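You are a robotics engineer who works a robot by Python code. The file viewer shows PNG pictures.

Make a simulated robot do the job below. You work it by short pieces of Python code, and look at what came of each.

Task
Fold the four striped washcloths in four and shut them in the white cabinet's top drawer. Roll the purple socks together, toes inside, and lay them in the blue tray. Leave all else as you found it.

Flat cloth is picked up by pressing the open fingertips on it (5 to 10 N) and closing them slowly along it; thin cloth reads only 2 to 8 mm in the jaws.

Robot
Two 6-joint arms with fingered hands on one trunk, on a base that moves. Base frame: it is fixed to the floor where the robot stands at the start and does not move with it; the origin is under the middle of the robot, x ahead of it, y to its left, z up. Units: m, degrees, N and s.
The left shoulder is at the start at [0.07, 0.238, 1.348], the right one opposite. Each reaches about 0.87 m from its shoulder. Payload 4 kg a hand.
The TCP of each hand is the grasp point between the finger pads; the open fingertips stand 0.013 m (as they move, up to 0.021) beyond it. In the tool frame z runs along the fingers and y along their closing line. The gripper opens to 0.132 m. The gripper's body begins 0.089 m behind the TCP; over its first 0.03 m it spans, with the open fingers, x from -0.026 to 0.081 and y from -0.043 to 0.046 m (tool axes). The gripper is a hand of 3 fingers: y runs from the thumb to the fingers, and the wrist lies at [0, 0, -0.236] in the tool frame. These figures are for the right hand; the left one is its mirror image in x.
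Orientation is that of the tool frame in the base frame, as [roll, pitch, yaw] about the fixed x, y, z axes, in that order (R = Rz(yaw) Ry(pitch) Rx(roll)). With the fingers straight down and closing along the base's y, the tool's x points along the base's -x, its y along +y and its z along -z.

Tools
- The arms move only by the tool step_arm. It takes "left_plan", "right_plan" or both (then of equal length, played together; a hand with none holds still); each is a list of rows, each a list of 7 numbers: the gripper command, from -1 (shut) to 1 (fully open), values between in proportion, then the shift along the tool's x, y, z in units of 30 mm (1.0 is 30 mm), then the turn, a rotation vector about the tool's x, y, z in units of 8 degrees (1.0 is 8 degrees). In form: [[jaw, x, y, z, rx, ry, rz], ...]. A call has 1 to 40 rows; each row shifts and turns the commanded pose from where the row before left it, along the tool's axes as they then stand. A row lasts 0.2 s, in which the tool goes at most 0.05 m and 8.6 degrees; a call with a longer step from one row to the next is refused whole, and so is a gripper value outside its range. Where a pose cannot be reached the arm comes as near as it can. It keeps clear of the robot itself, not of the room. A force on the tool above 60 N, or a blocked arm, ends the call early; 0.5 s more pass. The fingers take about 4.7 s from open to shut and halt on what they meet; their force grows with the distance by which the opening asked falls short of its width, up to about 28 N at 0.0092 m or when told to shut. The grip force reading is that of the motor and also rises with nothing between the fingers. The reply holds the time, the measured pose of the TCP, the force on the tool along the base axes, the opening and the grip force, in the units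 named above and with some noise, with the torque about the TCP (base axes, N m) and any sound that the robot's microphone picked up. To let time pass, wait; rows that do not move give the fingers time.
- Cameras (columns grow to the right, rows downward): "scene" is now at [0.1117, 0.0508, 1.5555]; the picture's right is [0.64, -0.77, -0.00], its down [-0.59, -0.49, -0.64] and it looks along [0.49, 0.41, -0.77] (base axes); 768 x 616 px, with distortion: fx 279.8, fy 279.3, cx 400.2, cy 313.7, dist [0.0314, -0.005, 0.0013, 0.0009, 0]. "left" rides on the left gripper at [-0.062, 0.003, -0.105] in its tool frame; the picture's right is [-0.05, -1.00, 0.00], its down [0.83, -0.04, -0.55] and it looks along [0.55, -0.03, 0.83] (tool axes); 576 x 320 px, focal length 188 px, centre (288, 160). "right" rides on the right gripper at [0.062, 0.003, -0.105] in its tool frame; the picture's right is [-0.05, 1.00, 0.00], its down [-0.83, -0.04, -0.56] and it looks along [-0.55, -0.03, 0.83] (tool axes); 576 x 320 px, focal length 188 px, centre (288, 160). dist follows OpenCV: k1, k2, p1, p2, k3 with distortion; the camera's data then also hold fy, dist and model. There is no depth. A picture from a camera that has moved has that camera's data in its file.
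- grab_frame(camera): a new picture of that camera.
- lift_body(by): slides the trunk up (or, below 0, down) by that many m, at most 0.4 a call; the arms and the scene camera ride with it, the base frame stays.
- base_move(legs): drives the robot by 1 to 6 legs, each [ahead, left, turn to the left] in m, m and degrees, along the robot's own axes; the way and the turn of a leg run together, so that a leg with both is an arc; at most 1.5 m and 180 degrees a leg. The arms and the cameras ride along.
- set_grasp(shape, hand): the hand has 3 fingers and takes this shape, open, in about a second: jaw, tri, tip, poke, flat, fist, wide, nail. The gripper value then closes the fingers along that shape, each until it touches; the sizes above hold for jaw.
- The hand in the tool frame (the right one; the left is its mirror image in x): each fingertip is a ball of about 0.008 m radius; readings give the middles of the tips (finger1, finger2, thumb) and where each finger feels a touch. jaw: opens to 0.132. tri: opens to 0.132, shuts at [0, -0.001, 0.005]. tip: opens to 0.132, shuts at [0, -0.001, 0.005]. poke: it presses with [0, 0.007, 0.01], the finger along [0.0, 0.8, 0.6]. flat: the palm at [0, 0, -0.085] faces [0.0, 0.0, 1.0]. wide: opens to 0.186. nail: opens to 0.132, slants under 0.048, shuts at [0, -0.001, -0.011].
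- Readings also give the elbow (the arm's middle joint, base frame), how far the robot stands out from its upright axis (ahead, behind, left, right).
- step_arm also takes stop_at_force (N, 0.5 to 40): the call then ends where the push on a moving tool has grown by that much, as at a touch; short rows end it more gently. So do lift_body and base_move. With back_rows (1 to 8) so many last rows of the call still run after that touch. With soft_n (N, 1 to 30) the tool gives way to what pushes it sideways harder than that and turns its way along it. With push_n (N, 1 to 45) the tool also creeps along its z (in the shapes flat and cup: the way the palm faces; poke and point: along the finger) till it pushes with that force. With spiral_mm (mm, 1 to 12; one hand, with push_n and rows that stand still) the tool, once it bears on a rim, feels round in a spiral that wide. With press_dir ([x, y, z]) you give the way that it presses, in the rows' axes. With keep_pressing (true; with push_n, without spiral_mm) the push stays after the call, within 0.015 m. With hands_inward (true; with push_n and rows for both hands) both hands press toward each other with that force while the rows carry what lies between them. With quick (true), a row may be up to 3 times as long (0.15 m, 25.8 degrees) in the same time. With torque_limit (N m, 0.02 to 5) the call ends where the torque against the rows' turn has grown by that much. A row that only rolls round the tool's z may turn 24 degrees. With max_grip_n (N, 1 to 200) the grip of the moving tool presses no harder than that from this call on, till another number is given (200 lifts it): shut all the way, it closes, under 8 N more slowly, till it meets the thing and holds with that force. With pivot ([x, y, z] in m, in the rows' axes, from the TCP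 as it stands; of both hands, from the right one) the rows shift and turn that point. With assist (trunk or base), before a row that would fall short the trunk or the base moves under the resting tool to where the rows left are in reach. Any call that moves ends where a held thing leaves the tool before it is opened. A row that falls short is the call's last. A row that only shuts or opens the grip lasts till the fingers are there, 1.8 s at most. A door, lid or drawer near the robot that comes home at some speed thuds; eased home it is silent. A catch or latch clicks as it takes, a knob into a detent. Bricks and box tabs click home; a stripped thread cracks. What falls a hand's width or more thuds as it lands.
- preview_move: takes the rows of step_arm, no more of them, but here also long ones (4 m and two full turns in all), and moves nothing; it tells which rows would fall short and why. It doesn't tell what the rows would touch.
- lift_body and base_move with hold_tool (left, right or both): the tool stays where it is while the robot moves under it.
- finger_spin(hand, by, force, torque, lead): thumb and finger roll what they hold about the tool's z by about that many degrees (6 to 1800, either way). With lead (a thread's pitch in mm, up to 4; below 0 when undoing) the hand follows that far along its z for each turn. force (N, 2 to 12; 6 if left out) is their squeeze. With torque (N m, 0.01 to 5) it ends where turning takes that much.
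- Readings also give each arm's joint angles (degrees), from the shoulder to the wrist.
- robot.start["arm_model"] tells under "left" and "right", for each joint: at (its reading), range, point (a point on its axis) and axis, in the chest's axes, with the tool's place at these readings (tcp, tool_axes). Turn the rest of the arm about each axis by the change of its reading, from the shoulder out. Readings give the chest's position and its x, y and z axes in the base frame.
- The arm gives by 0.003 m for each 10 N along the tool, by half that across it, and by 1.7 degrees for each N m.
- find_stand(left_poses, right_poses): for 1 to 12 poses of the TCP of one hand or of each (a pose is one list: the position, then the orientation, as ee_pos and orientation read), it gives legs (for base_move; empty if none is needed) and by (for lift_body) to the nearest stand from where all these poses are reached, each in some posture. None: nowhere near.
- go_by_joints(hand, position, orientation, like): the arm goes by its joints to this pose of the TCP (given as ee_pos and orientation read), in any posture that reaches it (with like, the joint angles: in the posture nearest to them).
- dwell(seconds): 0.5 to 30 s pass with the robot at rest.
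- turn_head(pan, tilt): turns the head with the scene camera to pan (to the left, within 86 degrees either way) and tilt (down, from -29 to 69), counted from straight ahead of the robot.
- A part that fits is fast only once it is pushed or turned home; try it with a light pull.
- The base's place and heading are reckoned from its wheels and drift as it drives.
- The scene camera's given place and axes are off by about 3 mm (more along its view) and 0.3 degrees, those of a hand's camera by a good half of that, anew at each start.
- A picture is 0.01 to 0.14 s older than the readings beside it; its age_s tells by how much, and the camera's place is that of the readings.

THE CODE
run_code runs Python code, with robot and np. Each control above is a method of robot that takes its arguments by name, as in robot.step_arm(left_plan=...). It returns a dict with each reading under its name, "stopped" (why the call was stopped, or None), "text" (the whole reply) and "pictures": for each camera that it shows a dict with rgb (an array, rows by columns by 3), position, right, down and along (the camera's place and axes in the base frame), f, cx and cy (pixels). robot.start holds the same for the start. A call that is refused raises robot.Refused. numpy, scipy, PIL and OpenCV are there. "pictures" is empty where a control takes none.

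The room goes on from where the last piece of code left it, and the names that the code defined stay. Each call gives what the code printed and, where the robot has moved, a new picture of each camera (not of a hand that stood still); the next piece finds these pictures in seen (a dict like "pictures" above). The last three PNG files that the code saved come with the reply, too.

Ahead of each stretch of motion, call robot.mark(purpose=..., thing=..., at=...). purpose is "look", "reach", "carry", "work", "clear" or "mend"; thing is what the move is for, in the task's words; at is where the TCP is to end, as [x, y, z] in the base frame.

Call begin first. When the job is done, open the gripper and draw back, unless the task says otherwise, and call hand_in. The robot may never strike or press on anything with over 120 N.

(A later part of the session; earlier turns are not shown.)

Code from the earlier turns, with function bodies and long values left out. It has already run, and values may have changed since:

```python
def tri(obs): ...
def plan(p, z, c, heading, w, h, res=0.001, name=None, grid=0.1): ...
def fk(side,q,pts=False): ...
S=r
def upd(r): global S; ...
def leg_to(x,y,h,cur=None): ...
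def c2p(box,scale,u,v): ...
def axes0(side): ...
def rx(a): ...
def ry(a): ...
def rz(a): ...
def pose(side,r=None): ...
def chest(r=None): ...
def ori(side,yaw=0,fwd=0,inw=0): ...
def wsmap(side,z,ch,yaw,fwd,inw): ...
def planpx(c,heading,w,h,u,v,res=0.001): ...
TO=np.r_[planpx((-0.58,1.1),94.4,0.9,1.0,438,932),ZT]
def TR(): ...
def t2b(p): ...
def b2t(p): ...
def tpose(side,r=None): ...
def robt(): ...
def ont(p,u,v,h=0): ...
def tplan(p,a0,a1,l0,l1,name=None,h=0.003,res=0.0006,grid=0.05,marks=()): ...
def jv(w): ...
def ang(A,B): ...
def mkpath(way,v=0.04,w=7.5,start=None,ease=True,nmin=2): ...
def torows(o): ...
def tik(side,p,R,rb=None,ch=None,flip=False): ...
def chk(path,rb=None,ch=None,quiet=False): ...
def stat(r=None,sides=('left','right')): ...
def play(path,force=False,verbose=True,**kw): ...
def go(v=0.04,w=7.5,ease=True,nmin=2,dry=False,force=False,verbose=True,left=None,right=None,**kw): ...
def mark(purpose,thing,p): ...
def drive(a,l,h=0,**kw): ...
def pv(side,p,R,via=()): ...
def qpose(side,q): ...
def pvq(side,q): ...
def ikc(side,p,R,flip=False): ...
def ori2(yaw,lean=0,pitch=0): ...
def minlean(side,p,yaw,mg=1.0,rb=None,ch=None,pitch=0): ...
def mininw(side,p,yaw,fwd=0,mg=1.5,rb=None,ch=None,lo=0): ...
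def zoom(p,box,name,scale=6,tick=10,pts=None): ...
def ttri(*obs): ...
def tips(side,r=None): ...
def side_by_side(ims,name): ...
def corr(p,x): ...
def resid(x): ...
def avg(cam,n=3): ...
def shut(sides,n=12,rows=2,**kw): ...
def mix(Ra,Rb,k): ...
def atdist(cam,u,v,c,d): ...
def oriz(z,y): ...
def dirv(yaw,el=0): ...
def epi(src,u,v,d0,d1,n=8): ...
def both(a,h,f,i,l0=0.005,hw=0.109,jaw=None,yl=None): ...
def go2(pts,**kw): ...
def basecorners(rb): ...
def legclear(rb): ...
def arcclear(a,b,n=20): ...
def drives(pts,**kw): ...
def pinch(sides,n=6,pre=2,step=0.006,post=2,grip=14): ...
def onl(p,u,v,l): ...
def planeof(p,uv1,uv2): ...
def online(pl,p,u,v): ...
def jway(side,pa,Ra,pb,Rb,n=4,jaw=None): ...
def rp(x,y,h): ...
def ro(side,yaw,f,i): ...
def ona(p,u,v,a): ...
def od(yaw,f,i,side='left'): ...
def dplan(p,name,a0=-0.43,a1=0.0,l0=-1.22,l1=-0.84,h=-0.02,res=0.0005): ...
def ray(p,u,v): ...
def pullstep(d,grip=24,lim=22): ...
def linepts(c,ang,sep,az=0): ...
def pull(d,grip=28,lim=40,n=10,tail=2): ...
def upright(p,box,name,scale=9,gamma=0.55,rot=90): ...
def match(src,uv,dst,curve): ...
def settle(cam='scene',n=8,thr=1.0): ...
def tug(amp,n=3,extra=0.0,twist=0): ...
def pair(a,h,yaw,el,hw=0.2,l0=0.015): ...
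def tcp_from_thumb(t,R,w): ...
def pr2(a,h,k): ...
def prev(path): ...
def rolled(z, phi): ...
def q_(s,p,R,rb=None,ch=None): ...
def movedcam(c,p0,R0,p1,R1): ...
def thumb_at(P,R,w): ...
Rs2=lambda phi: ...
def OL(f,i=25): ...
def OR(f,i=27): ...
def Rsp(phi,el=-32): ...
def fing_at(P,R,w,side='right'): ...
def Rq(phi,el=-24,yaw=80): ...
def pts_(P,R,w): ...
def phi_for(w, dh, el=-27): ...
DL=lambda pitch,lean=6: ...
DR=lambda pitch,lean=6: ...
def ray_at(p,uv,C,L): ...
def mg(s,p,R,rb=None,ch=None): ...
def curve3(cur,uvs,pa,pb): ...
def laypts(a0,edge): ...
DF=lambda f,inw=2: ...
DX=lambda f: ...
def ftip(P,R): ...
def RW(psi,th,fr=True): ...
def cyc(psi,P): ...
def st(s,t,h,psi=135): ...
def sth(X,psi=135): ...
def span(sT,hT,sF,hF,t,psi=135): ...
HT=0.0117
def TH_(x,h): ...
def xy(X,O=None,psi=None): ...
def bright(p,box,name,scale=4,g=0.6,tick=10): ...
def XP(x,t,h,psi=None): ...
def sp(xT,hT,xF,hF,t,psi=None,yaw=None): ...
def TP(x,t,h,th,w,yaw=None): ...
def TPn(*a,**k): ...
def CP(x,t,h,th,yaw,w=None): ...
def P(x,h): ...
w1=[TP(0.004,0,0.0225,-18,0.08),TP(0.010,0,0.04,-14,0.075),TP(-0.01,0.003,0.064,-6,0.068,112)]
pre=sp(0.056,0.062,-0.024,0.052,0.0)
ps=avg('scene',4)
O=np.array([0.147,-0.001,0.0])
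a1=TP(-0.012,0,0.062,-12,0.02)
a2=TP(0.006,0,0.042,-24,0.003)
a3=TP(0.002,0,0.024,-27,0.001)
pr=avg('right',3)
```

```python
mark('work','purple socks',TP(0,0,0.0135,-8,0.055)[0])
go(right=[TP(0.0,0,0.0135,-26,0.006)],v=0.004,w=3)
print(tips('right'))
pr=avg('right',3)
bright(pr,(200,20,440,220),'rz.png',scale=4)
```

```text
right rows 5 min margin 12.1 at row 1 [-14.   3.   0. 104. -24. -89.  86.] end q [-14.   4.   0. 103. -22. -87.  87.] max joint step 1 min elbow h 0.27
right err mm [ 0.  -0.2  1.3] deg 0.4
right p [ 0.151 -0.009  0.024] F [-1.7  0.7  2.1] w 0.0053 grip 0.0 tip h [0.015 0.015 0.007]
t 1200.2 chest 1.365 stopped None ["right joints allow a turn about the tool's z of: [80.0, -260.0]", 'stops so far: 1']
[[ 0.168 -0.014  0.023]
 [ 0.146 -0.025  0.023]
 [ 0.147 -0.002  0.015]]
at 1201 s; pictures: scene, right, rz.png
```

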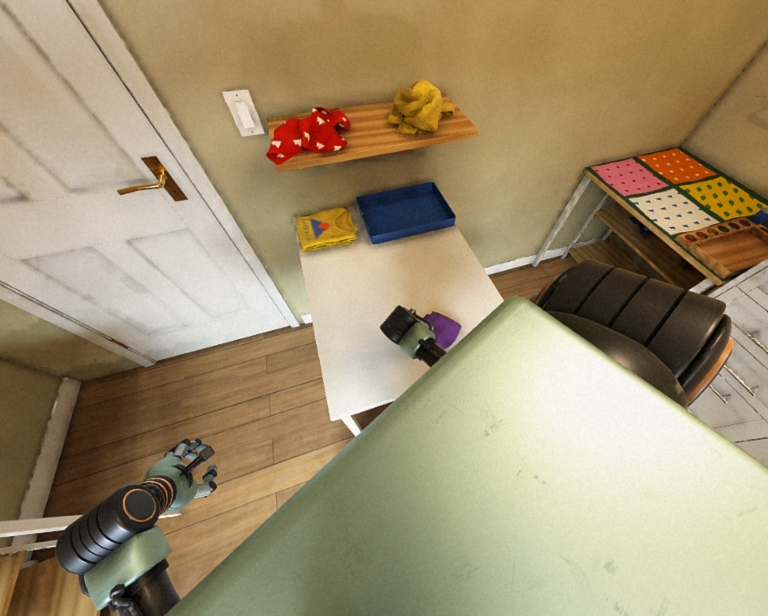

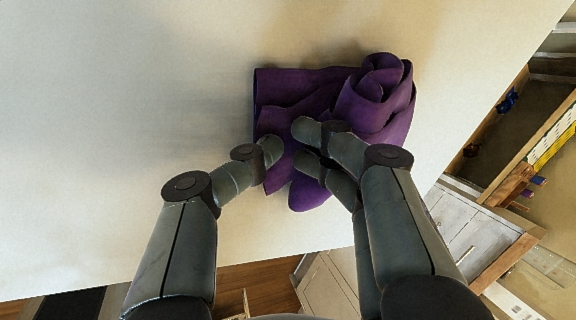

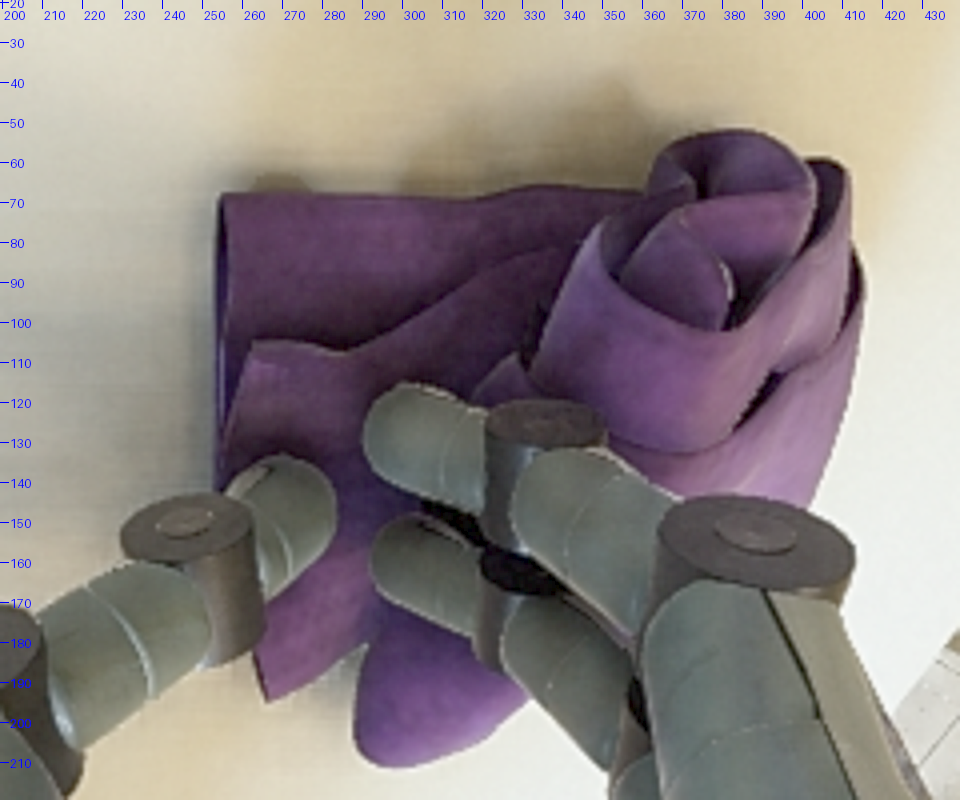

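```python
go(right=[sp(0,0.0128,-0.030,0.0225,0.0),sp(0,0.0128,-0.041,0.0225,0.0),sp(0,0.0128,-0.052,0.022,0.0)],v=0.002,w=2)
print(tips('right'))
pr=avg('right',3); ps=avg('scene',4)
tplan(ps,0.04,0.28,-0.18,0.1,'plan.png',0.02,0.0003,grid=0.02)
bright(pr,(200,0,460,220),'rz.png',scale=4)
```

```text
right rows 11 min margin 14.5 at row 1 [-14.   5.   0. 103. -20. -88.  87.] end q [-13.  20.   0. 103.   8. -89.  90.] max joint step 4 min elbow h 0.27
right err mm [0.4 0.3 3. ] deg 0.3
right p [ 0.159 -0.023  0.025] F [-1.4 -0.5 10.8] w 0.0389 grip 0.0 tip h [0.017 0.016 0.006]
t 1207.0 chest 1.365 stopped None ["right joints allow a turn about the tool's z of: [80.0, -260.0]", 'stops so far: 1']
[[ 0.183 -0.043  0.025]
 [ 0.162 -0.054  0.024]
 [ 0.146  0.002  0.014]]
at 1207 s; pictures: scene, right, plan.png, rz.png
```

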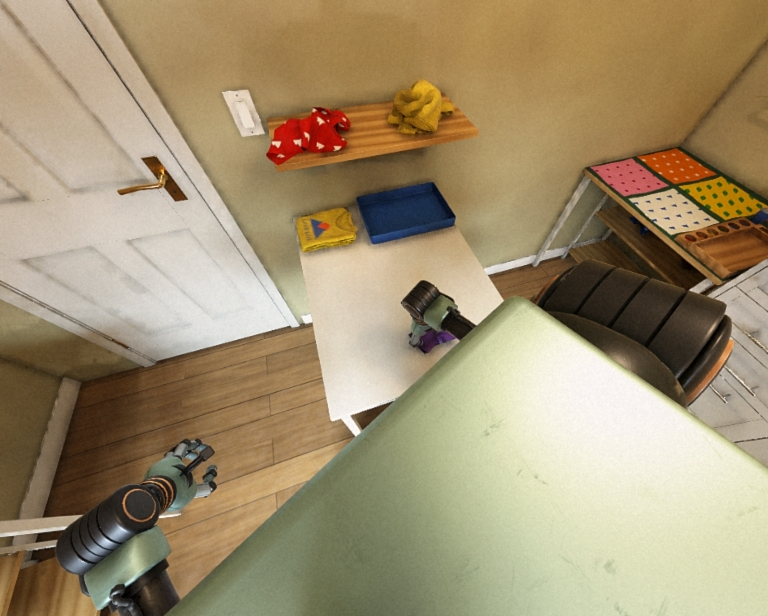

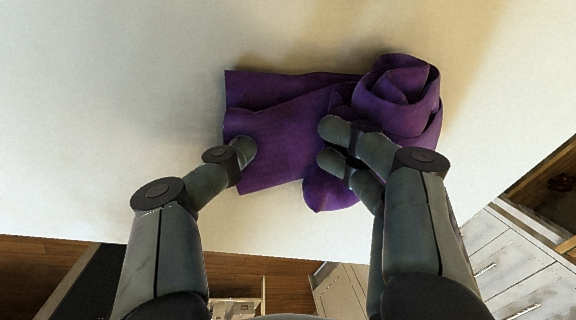

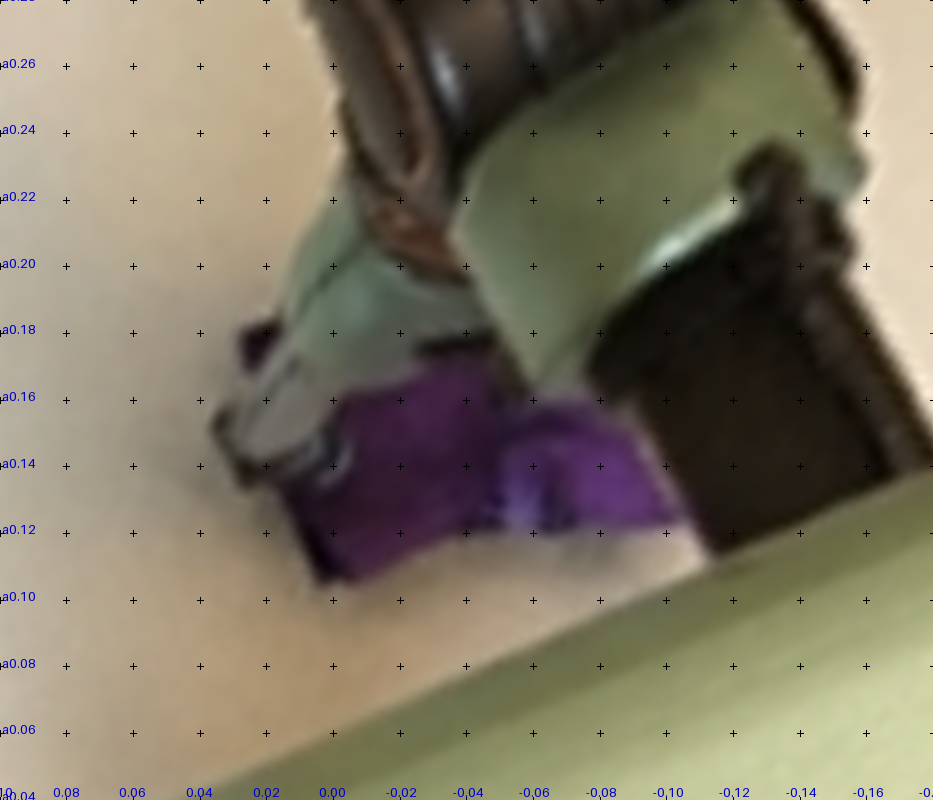

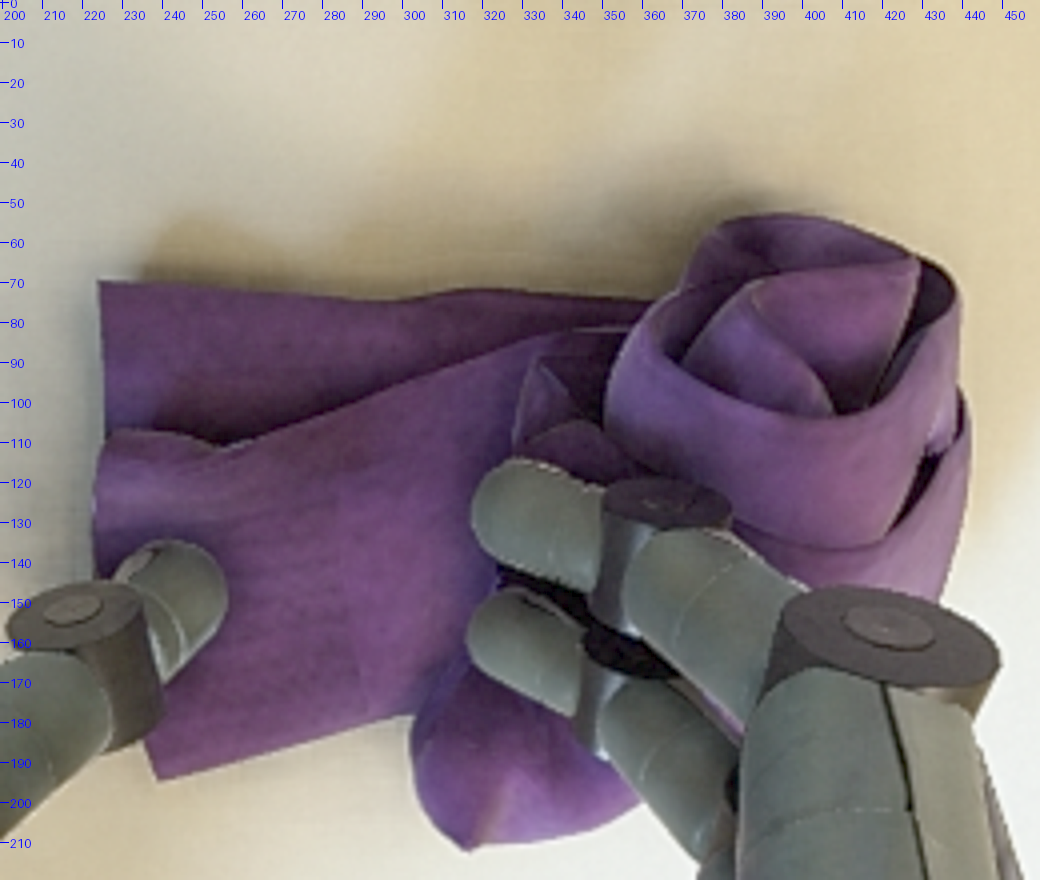

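```python
print(S['text'][:2500] if 'text' in S else list(S.keys()))
```

```text
time_s: 1207.0
left_ee_pos: [-1.1154, 0.6135, 0.8782]
left_orientation: [155.9, 6.9, -153.6]
left_contact_force: [-0.3, -0.6, 1.0]
left_torque: [0.02, -0.07, -0.02]
left_width: 0.0291
left_finger_force: 0.2
left_shape: jaw
left_fingertips: [[-0.0117, 0.0234, 0.0054], [0.0119, 0.0229, 0.005], [-0.0002, -0.0245, 0.0036]]
left_joint angles: [-14.5, 3.4, 0.0, 118.0, 10.2, -79.4, 0.8]
left_elbow: [-0.95, 0.237, 1.048]
right_ee_pos: [-0.5503, 0.8293, 0.8029]
right_orientation: [169.0, -0.2, 123.5]
right_contact_force: [0.6, -1.4, 10.8]
right_torque: [0.07, 0.16, 0.04]
right_width: 0.0389
right_finger_force: 0.0
right_shape: jaw
right_fingertips: [[0.0117, 0.0275, 0.0055], [-0.0118, 0.0276, 0.0061], [0.0001, -0.0302, 0.005]]
right_joint angles: [-14.3, 21.0, 0.0, 104.3, 9.3, -89.1, 90.7]
right_elbow: [-0.42, 0.537, 1.068]
right joints allow a turn about the tool's z of: [80.0, -260.0]
trunk travel left (down, up): [-0.811, 0.129]
robot x, y, heading: [-0.7177, 0.3426, 118.5]
stands out: [0.47, 0.24, 0.3, 0.44]
chest position: [-0.7167, 0.3446, 1.3652]
chest axes: [[-0.483, 0.8756, -0.0003], [-0.8756, -0.483, -0.0001], [-0.0002, 0.0002, 1.0]]
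head pan, tilt: [-42.1, 58.0]
stops so far: 1
at 1207 s; pictures: none, as the robot has not moved
```

```python
go(right=[sp(0.001,0.0143,-0.060,0.0235,0.0),sp(0.001,0.0143,-0.067,0.0235,0.0)],v=0.002,w=2)
print(tips('right'),S['right_torque'] if 'right_torque' in S else '')
pr=avg('right',3); ps=avg('scene',4)
tplan(ps,0.04,0.28,-0.18,0.1,'plan.png',0.02,0.0003,grid=0.02)
bright(pr,(200,0,480,220),'rz.png',scale=4)
```

```text
right rows 6 min margin 26.0 at row 1 [-13.  21.   0. 103.   9. -89.  90.] end q [-13.  23.   0. 102.  14. -88.  90.] max joint step 1 min elbow h 0.29
right err mm [0.2 0.3 0.5] deg 0.3
right p [ 0.163 -0.03   0.024] F [-0.3 -0.9 10.6] w 0.0557 grip 0.1 tip h [0.016 0.016 0.006]
t 1208.9 chest 1.365 stopped None ["right joints allow a turn about the tool's z of: [80.0, -260.0]", 'stops so far: 1']
[[ 0.19  -0.056  0.024]
 [ 0.17  -0.068  0.024]
 [ 0.146  0.001  0.014]] [0.09, 0.2, 0.01]
at 1209 s; pictures: scene, right, plan.png, rz.png
```

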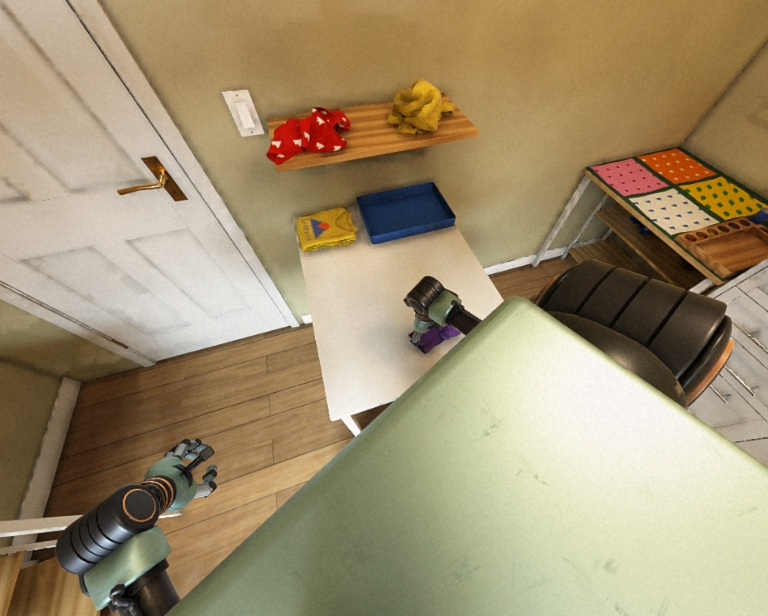

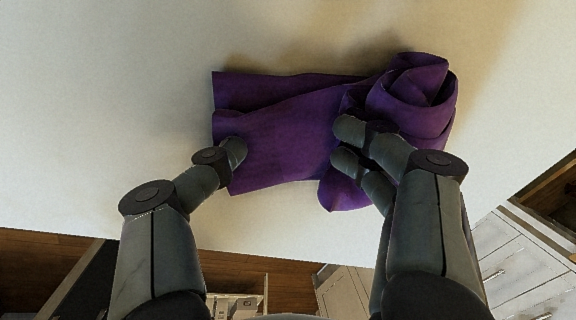

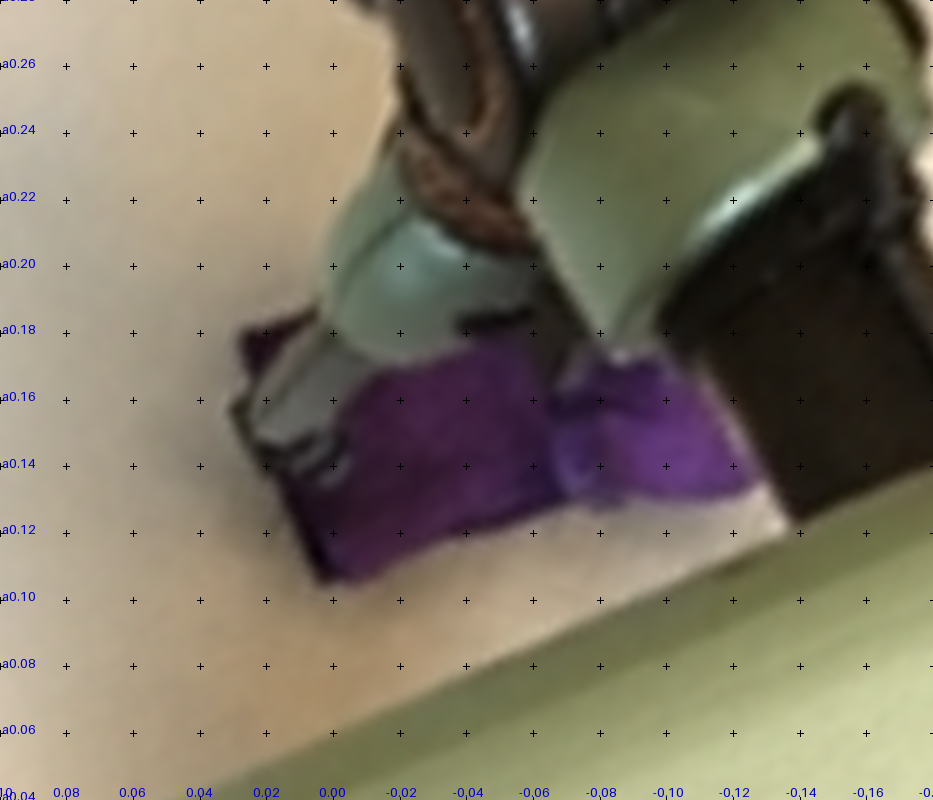

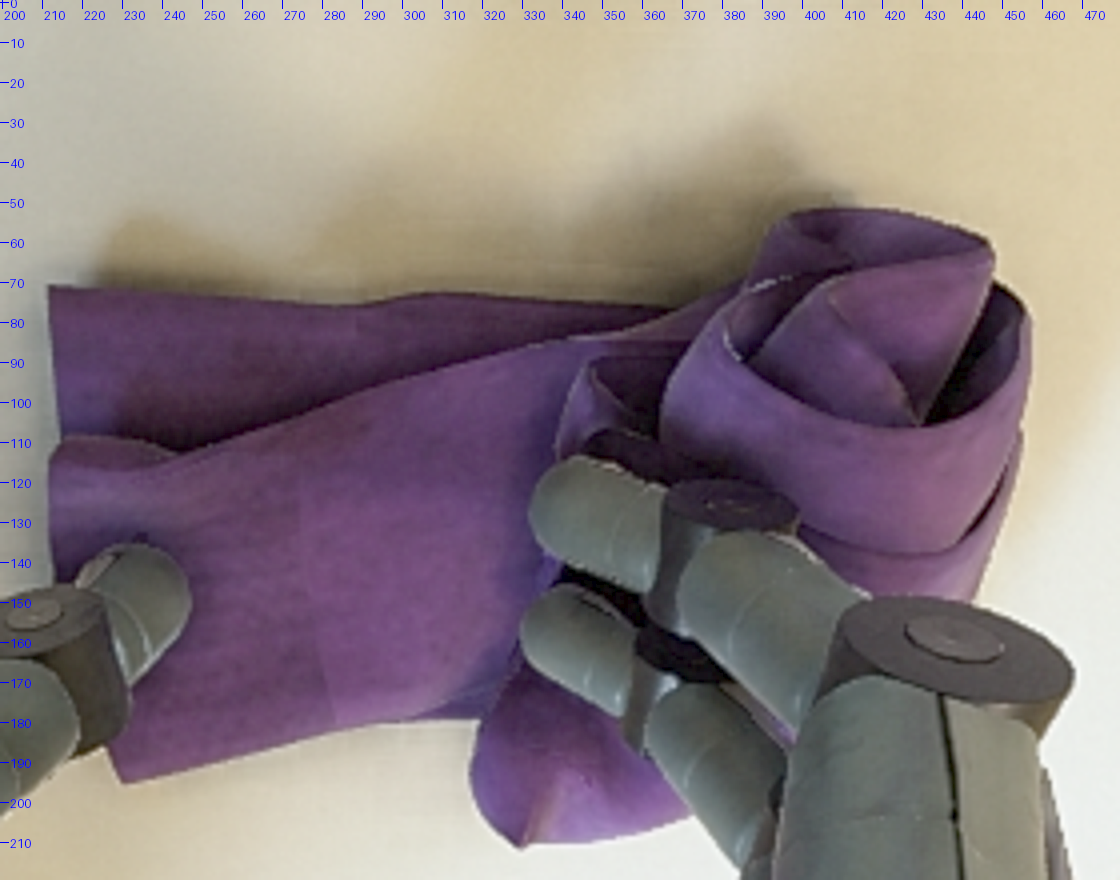

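```python
mark('clear','purple socks',sp(0.0,0.07,-0.07,0.075,0.0)[0])
go(right=[sp(0.003,0.024,-0.065,0.034,0.0),sp(0.008,0.048,-0.061,0.057,0.0),sp(-0.01,0.074,-0.082,0.078,0.002)],v=[0.004,0.007,0.01],w=3)
print(tips('right'))
pr=avg('right',3); ps=avg('scene',4)
tplan(ps,0.06,0.30,-0.2,0.08,'plan.png',0.02,0.0003,grid=0.02)
tplan(pr,0.06,0.30,-0.2,0.08,'plan2.png',0.02,0.0003,grid=0.02)
bright(pr,(200,0,440,180),'rz.png',scale=4)
```

```text
right rows 11 min margin 21.1 at row 8 [-14.  28.   0. 109.  20. -94.  94.] end q [-14.  36.   0. 109.  31. -92.  96.] max joint step 5 min elbow h 0.29
right err mm [-1.1 -0.8 -4.6] deg 0.4
right p [ 0.169 -0.042  0.076] F [-1.5  0.4  0.5] w 0.0543 grip 0.0 tip h [0.066 0.066 0.061]
t 1211.6 chest 1.365 stopped None ["right joints allow a turn about the tool's z of: [70.0, -270.0]", 'stops so far: 1']
[[ 0.196 -0.067  0.074]
 [ 0.175 -0.078  0.074]
 [ 0.152 -0.01   0.069]]
at 1212 s; pictures: scene, right, plan.png, plan2.png, rz.png
```

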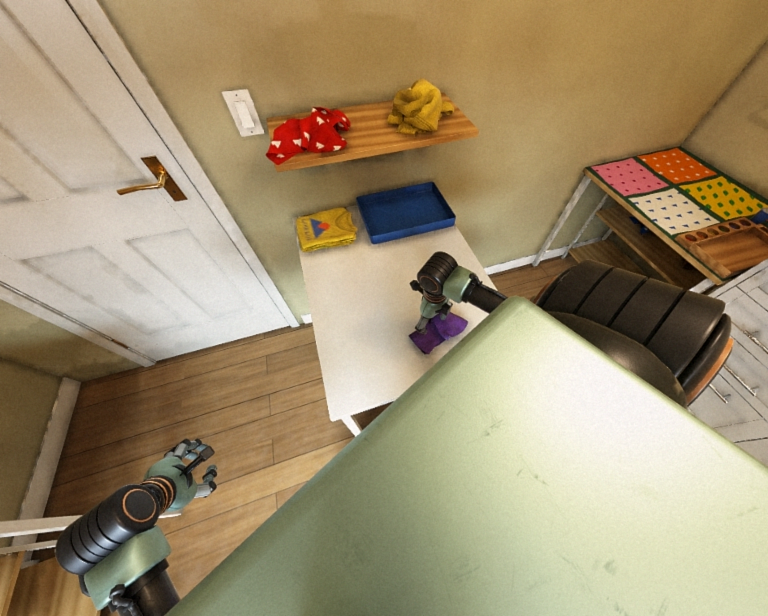

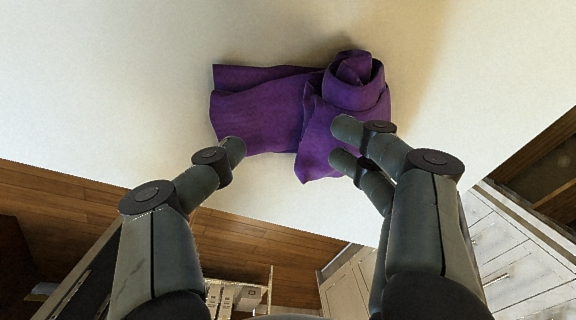

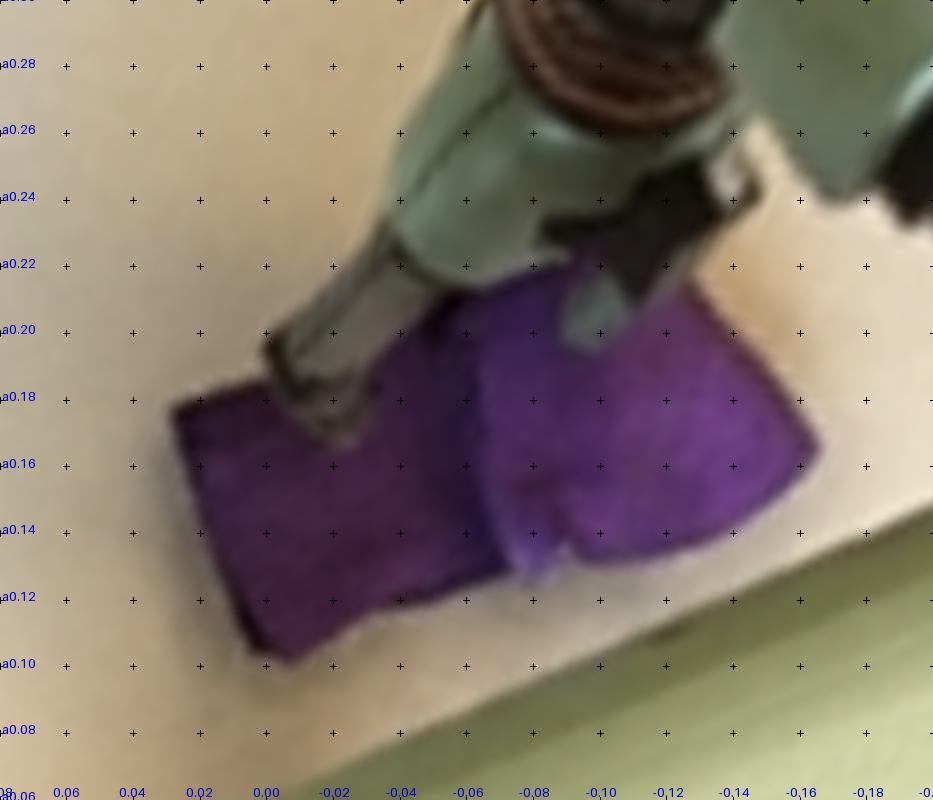

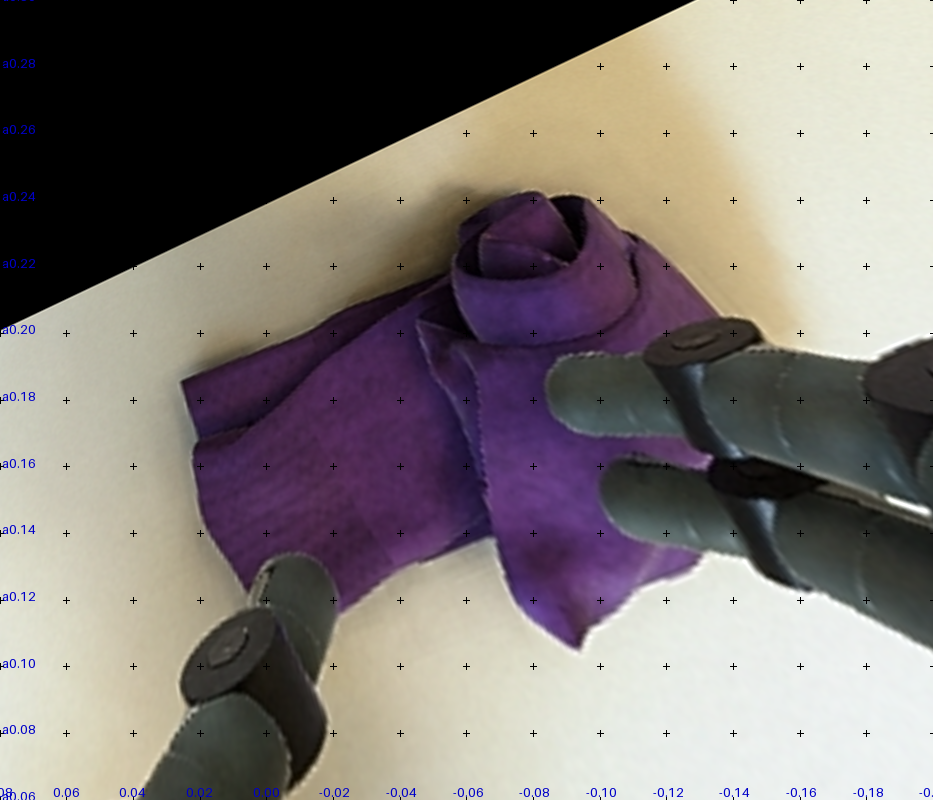

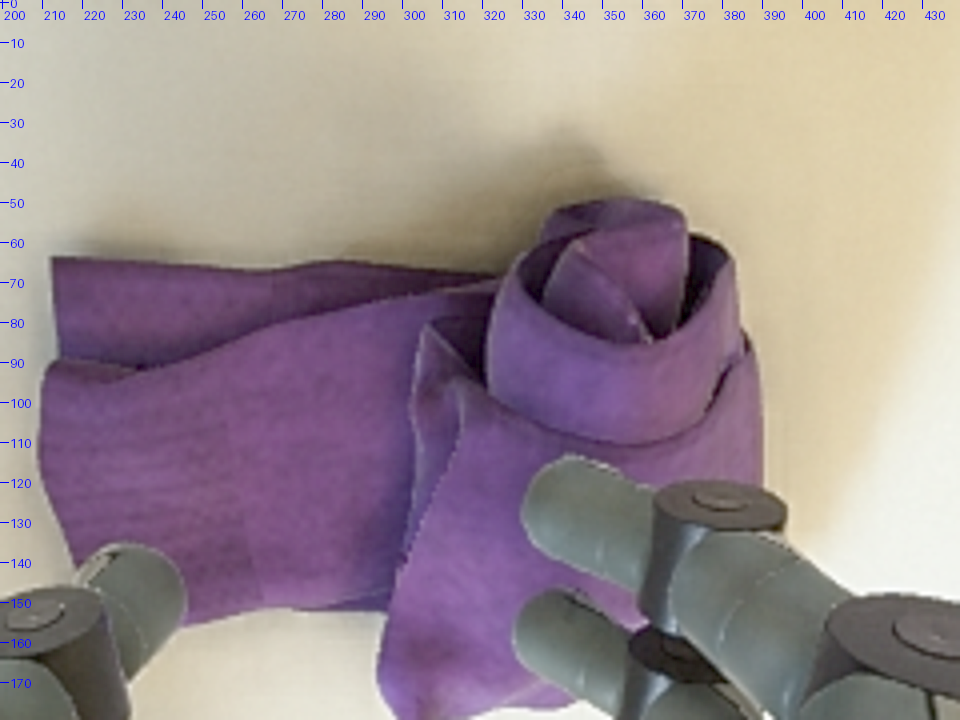

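```python
print(TO)
ps=avg('scene',4)
tplan(ps,0.5,0.9,-0.4,0.15,'plan.png',0.043,0.0006,grid=0.05)
```

```text
[-0.559  0.668  0.778]
at 1212 s; pictures: plan.png
```

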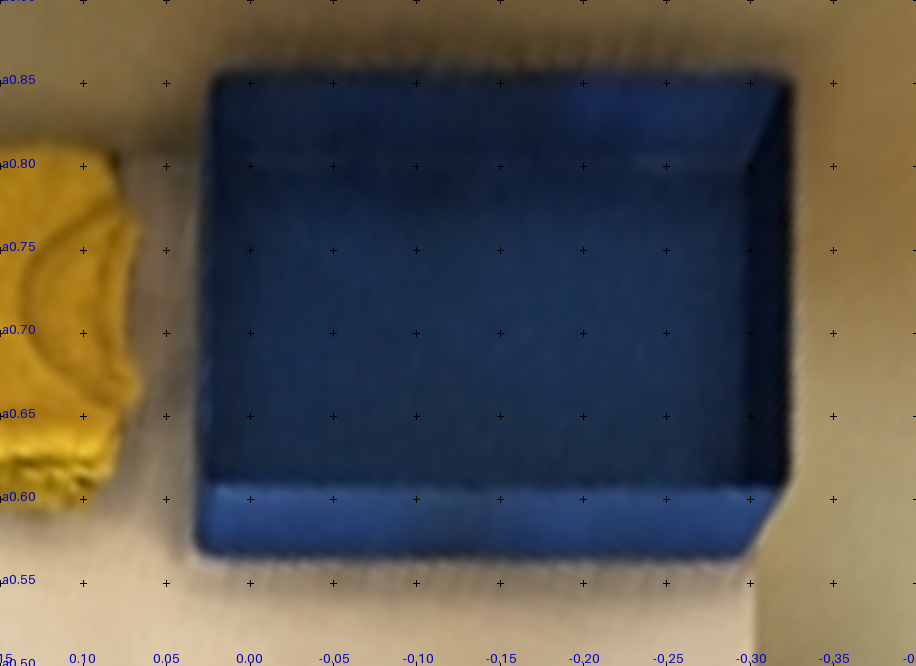

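```python
def trayposes(c,psi,thm,the):
    f=dirv(psi,0); c=np.array([c[0],c[1],0.])
    return [(c-0.075*f+[0,0,0.105],RW(psi,thm)),(c-0.05*f+[0,0,0.088],RW(psi,thm)),(c+[0,0,0.052],RW(psi,the))]
for rb in [(-0.06,0,0),(-0.06,0,6),(-0.04,0,5)]:
  print(rb,legclear(np.array(rb,float)))
  for ch in (1.305,1.27):
    for c in [(0.69,-0.12),(0.69,-0.06)]:
      for psi in (185,205,225):
        print('  ',ch,c,psi,[[mg('right',p,R,np.array(rb,float),ch) for p,R in trayposes(c,psi,tm,te)] for tm,te in ((-50,-45),(-60,-50),(-70,-55))])
```

```text
(-0.06, 0, 0) 0.05100000000000002
   1.305 (0.69, -0.12) 185 [[-99, 8, 4], [-99, 6, 3], [-99, 6, 3]]
   1.305 (0.69, -0.12) 205 [[-99, 1, 11], [-99, 7, 10], [-99, -99, 10]]
   1.305 (0.69, -0.12) 225 [[-99, -99, -99], [-99, -99, -99], [-99, -99, -99]]
   1.305 (0.69, -0.06) 185 [[-99, -99, 0], [-99, -99, -1], [-99, -99, -2]]
   1.305 (0.69, -0.06) 205 [[-99, -99, 6], [-99, -99, 5], [-99, -99, 5]]
   1.305 (0.69, -0.06) 225 [[-99, -99, -99], [-99, -99, -99], [-99, -99, -99]]
   1.27 (0.69, -0.12) 185 [[7, 6, 3], [7, 5, 2], [6, 4, 1]]
   1.27 (0.69, -0.12) 205 [[1, 11, 10], [11, 11, 9], [8, 11, 9]]
   1.27 (0.69, -0.12) 225 [[-99, -99, 13], [-99, -99, 15], [-99, -99, 14]]
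   1.27 (0.69, -0.06) 185 [[-99, 2, -2], [-3, 0, -3], [-99, 0, -4]]
   1.27 (0.69, -0.06) 205 [[-99, 7, 4], [-4, 6, 4], [-99, 6, 3]]
   1.27 (0.69, -0.06) 225 [[-99, -99, 10], [-99, -99, 12], [-99, -99, 13]]
(-0.06, 0, 6) 0.03800634647609677
   1.305 (0.69, -0.12) 185 [[13, 11, 8], [11, 9, 7], [11, 9, 7]]
   1.305 (0.69, -0.12) 205 [[13, 16, 15], [16, 15, 15], [12, 16, 15]]
   1.305 (0.69, -0.12) 225 [[-99, 4, 17], [-99, 2, 18], [-99, -99, 17]]
   1.305 (0.69, -0.06) 185 [[2, 6, 3], [7, 5, 2], [3, 5, 1]]
   1.305 (0.69, -0.06) 205 [[1, 11, 9], [9, 10, 9], [3, 11, 9]]
   1.305 (0.69, -0.06) 225 [[-99, -99, 16], [-99, -7, 17], [-99, -99, 16]]
   1.27 (0.69, -0.12) 185 [[12, 10, 8], [11, 9, 7], [10, 8, 6]]
   1.27 (0.69, -0.12) 205 [[16, 16, 15], [16, 15, 15], [16, 15, 15]]
   1.27 (0.69, -0.12) 225 [[10, 19, 22], [13, 20, 22], [6, 13, 23]]
   1.27 (0.69, -0.06) 185 [[8, 5, 2], [6, 3, 1], [5, 3, 0]]
   1.27 (0.69, -0.06) 205 [[12, 10, 8], [10, 9, 8], [10, 9, 8]]
   1.27 (0.69, -0.06) 225 [[2, 15, 16], [8, 16, 16], [0, 12, 17]]
(-0.04, 0, 5) 0.04211713573175732
   1.305 (0.69, -0.12) 185 [[10, 8, 6], [9, 7, 5], [8, 6, 4]]
   1.305 (0.69, -0.12) 205 [[14, 13, 13], [14, 13, 13], [14, 13, 13]]
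   1.305 (0.69, -0.12) 225 [[11, 18, 20], [11, 17, 20], [-1, 8, 21]]
   1.305 (0.69, -0.06) 185 [[6, 3, 0], [4, 2, -1], [4, 2, -2]]
   1.305 (0.69, -0.06) 205 [[9, 8, 6], [9, 7, 6], [9, 8, 6]]
   1.305 (0.69, -0.06) 225 [[2, 14, 14], [5, 14, 14], [-99, 5, 15]]
   1.27 (0.69, -0.12) 185 [[10, 8, 5], [8, 6, 4], [7, 5, 3]]
   1.27 (0.69, -0.12) 205 [[14, 13, 13], [13, 13, 12], [13, 13, 12]]
   1.27 (0.69, -0.12) 225 [[19, 19, 20], [19, 19, 20], [19, 20, 21]]
   1.27 (0.69, -0.06) 185 [[5, 2, -1], [3, 0, -2], [2, 0, -3]]
   1.27 (0.69, -0.06) 205 [[8, 7, 6], [8, 7, 6], [7, 7, 5]]
   1.27 (0.69, -0.06) 225 [[13, 13, 14], [14, 14, 14], [14, 14, 14]]
at 1212 s; pictures: none, as the robot has not moved
```

```python
O=np.array([0.2034,-0.1315,0.0]); PSI=123
mark('reach','purple socks',sp(0.05,0.027,-0.026,HT,0.0)[0])
go(right=[sp(0.075,0.076,-0.003,0.072,0.0),sp(0.051,0.062,-0.03,0.05,0.0)],v=0.012,w=4)
pr=avg('right',3); ps=avg('scene',4)
print(tips('right'))
tplan(ps,0.06,0.30,-0.2,0.08,'plan.png',0.02,0.0003,grid=0.02)
tplan(pr,0.06,0.30,-0.2,0.08,'plan2.png',0.02,0.0003,grid=0.02,marks=[XP(0.05,0,0),XP(-0.028,0,0)])
bright(pr,(120,0,380,200),'rz.png',scale=4)
```

```text
right rows 10 min margin 24.0 at row 1 [-14.  37.   0. 109.  32. -91.  96.] end q [-14.  52.   0.  90.  60. -77.  78.] max joint step 4 min elbow h 0.33
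right err mm [ 0.8  0.3 -0.2] deg 0.2
right p [ 0.199 -0.123  0.06 ] F [-1.5  0.3  0.7] w 0.0638 grip 0.1 tip h [0.042 0.042 0.054]
t 1214.2 chest 1.365 stopped None ["right joints allow a turn about the tool's z of: [90.0, -250.0]", 'stops so far: 1']
[[ 0.23  -0.15   0.05 ]
 [ 0.21  -0.163  0.05 ]
 [ 0.177 -0.089  0.062]]
at 1214 s; pictures: scene, right, plan.png, plan2.png, rz.png
```

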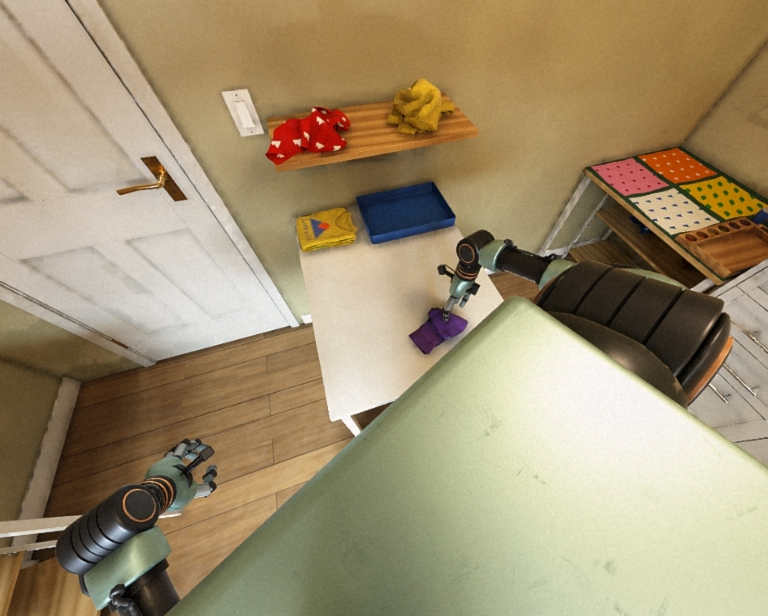

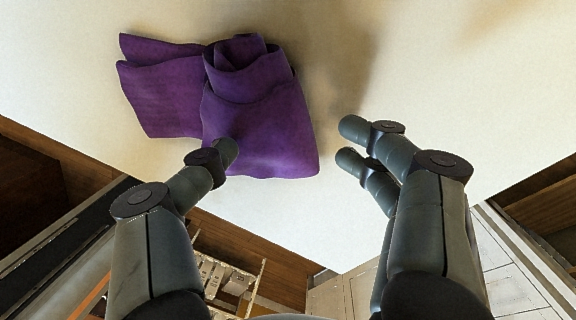

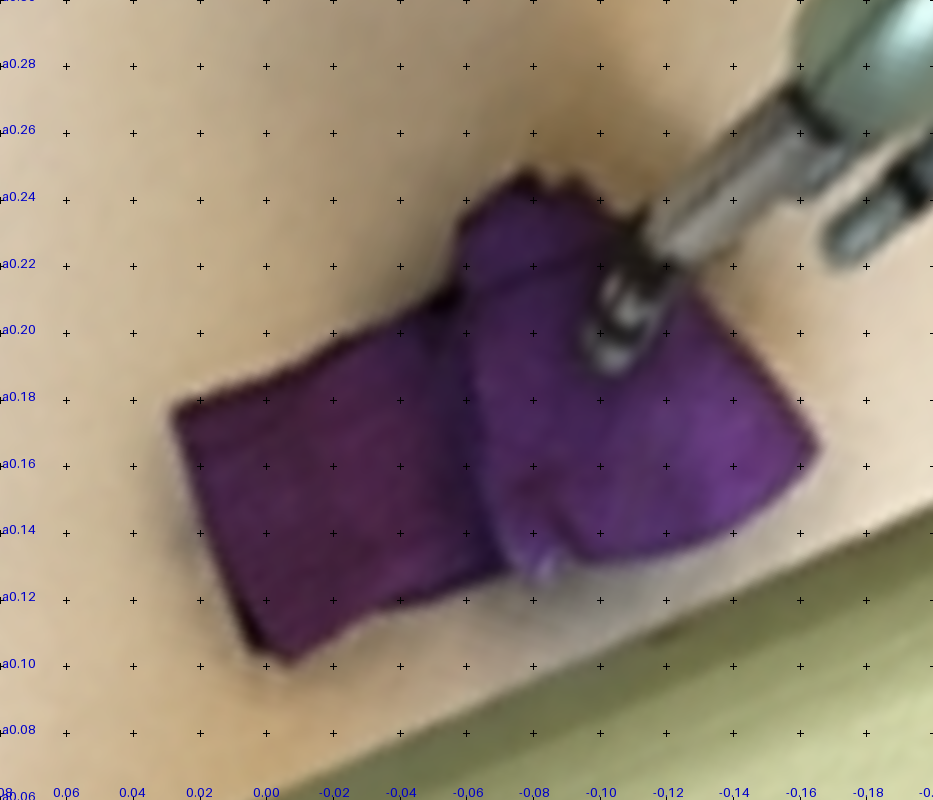

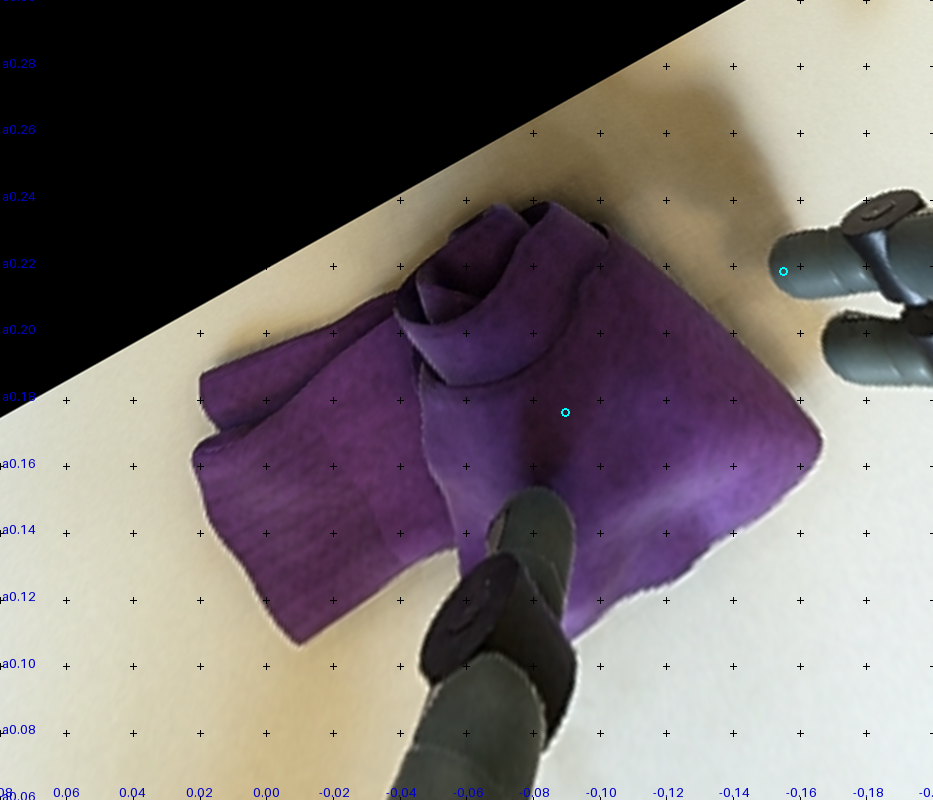

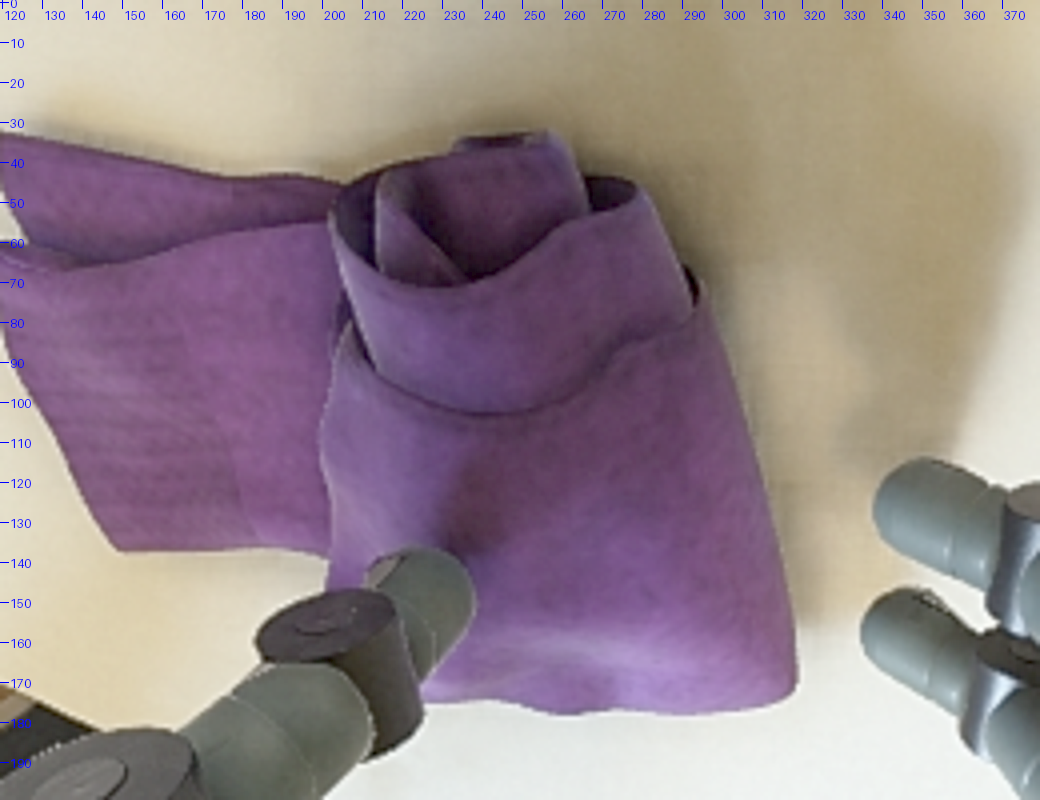

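```python
go(right=[sp(0.051,0.042,-0.031,0.028,0.001),sp(0.051,0.0285,-0.029,HT+0.002,0.001)],v=[0.007,0.004],w=3)
print(tips('right'))
pr=avg('right',3); bright(pr,(120,0,380,230),'rz.png',scale=4)
```

```text
right rows 9 min margin 37.8 at row 2 [-13.  51.   0.  88.  60. -77.  76.] end q [-10.  46.   0.  81.  57. -77.  71.] max joint step 1 min elbow h 0.36
right err mm [-0.7  0.   0.6] deg 0.3
right p [ 0.198 -0.123  0.026] F [-0.5  0.7  3. ] w 0.0652 grip 0.1 tip h [0.006 0.006 0.02 ]
t 1216.5 chest 1.365 stopped None ["right joints allow a turn about the tool's z of: [100.0, -240.0]", 'stops so far: 1']
[[ 0.229 -0.149  0.014]
 [ 0.209 -0.162  0.014]
 [ 0.175 -0.087  0.028]]
at 1217 s; pictures: scene, right, rz.png
```

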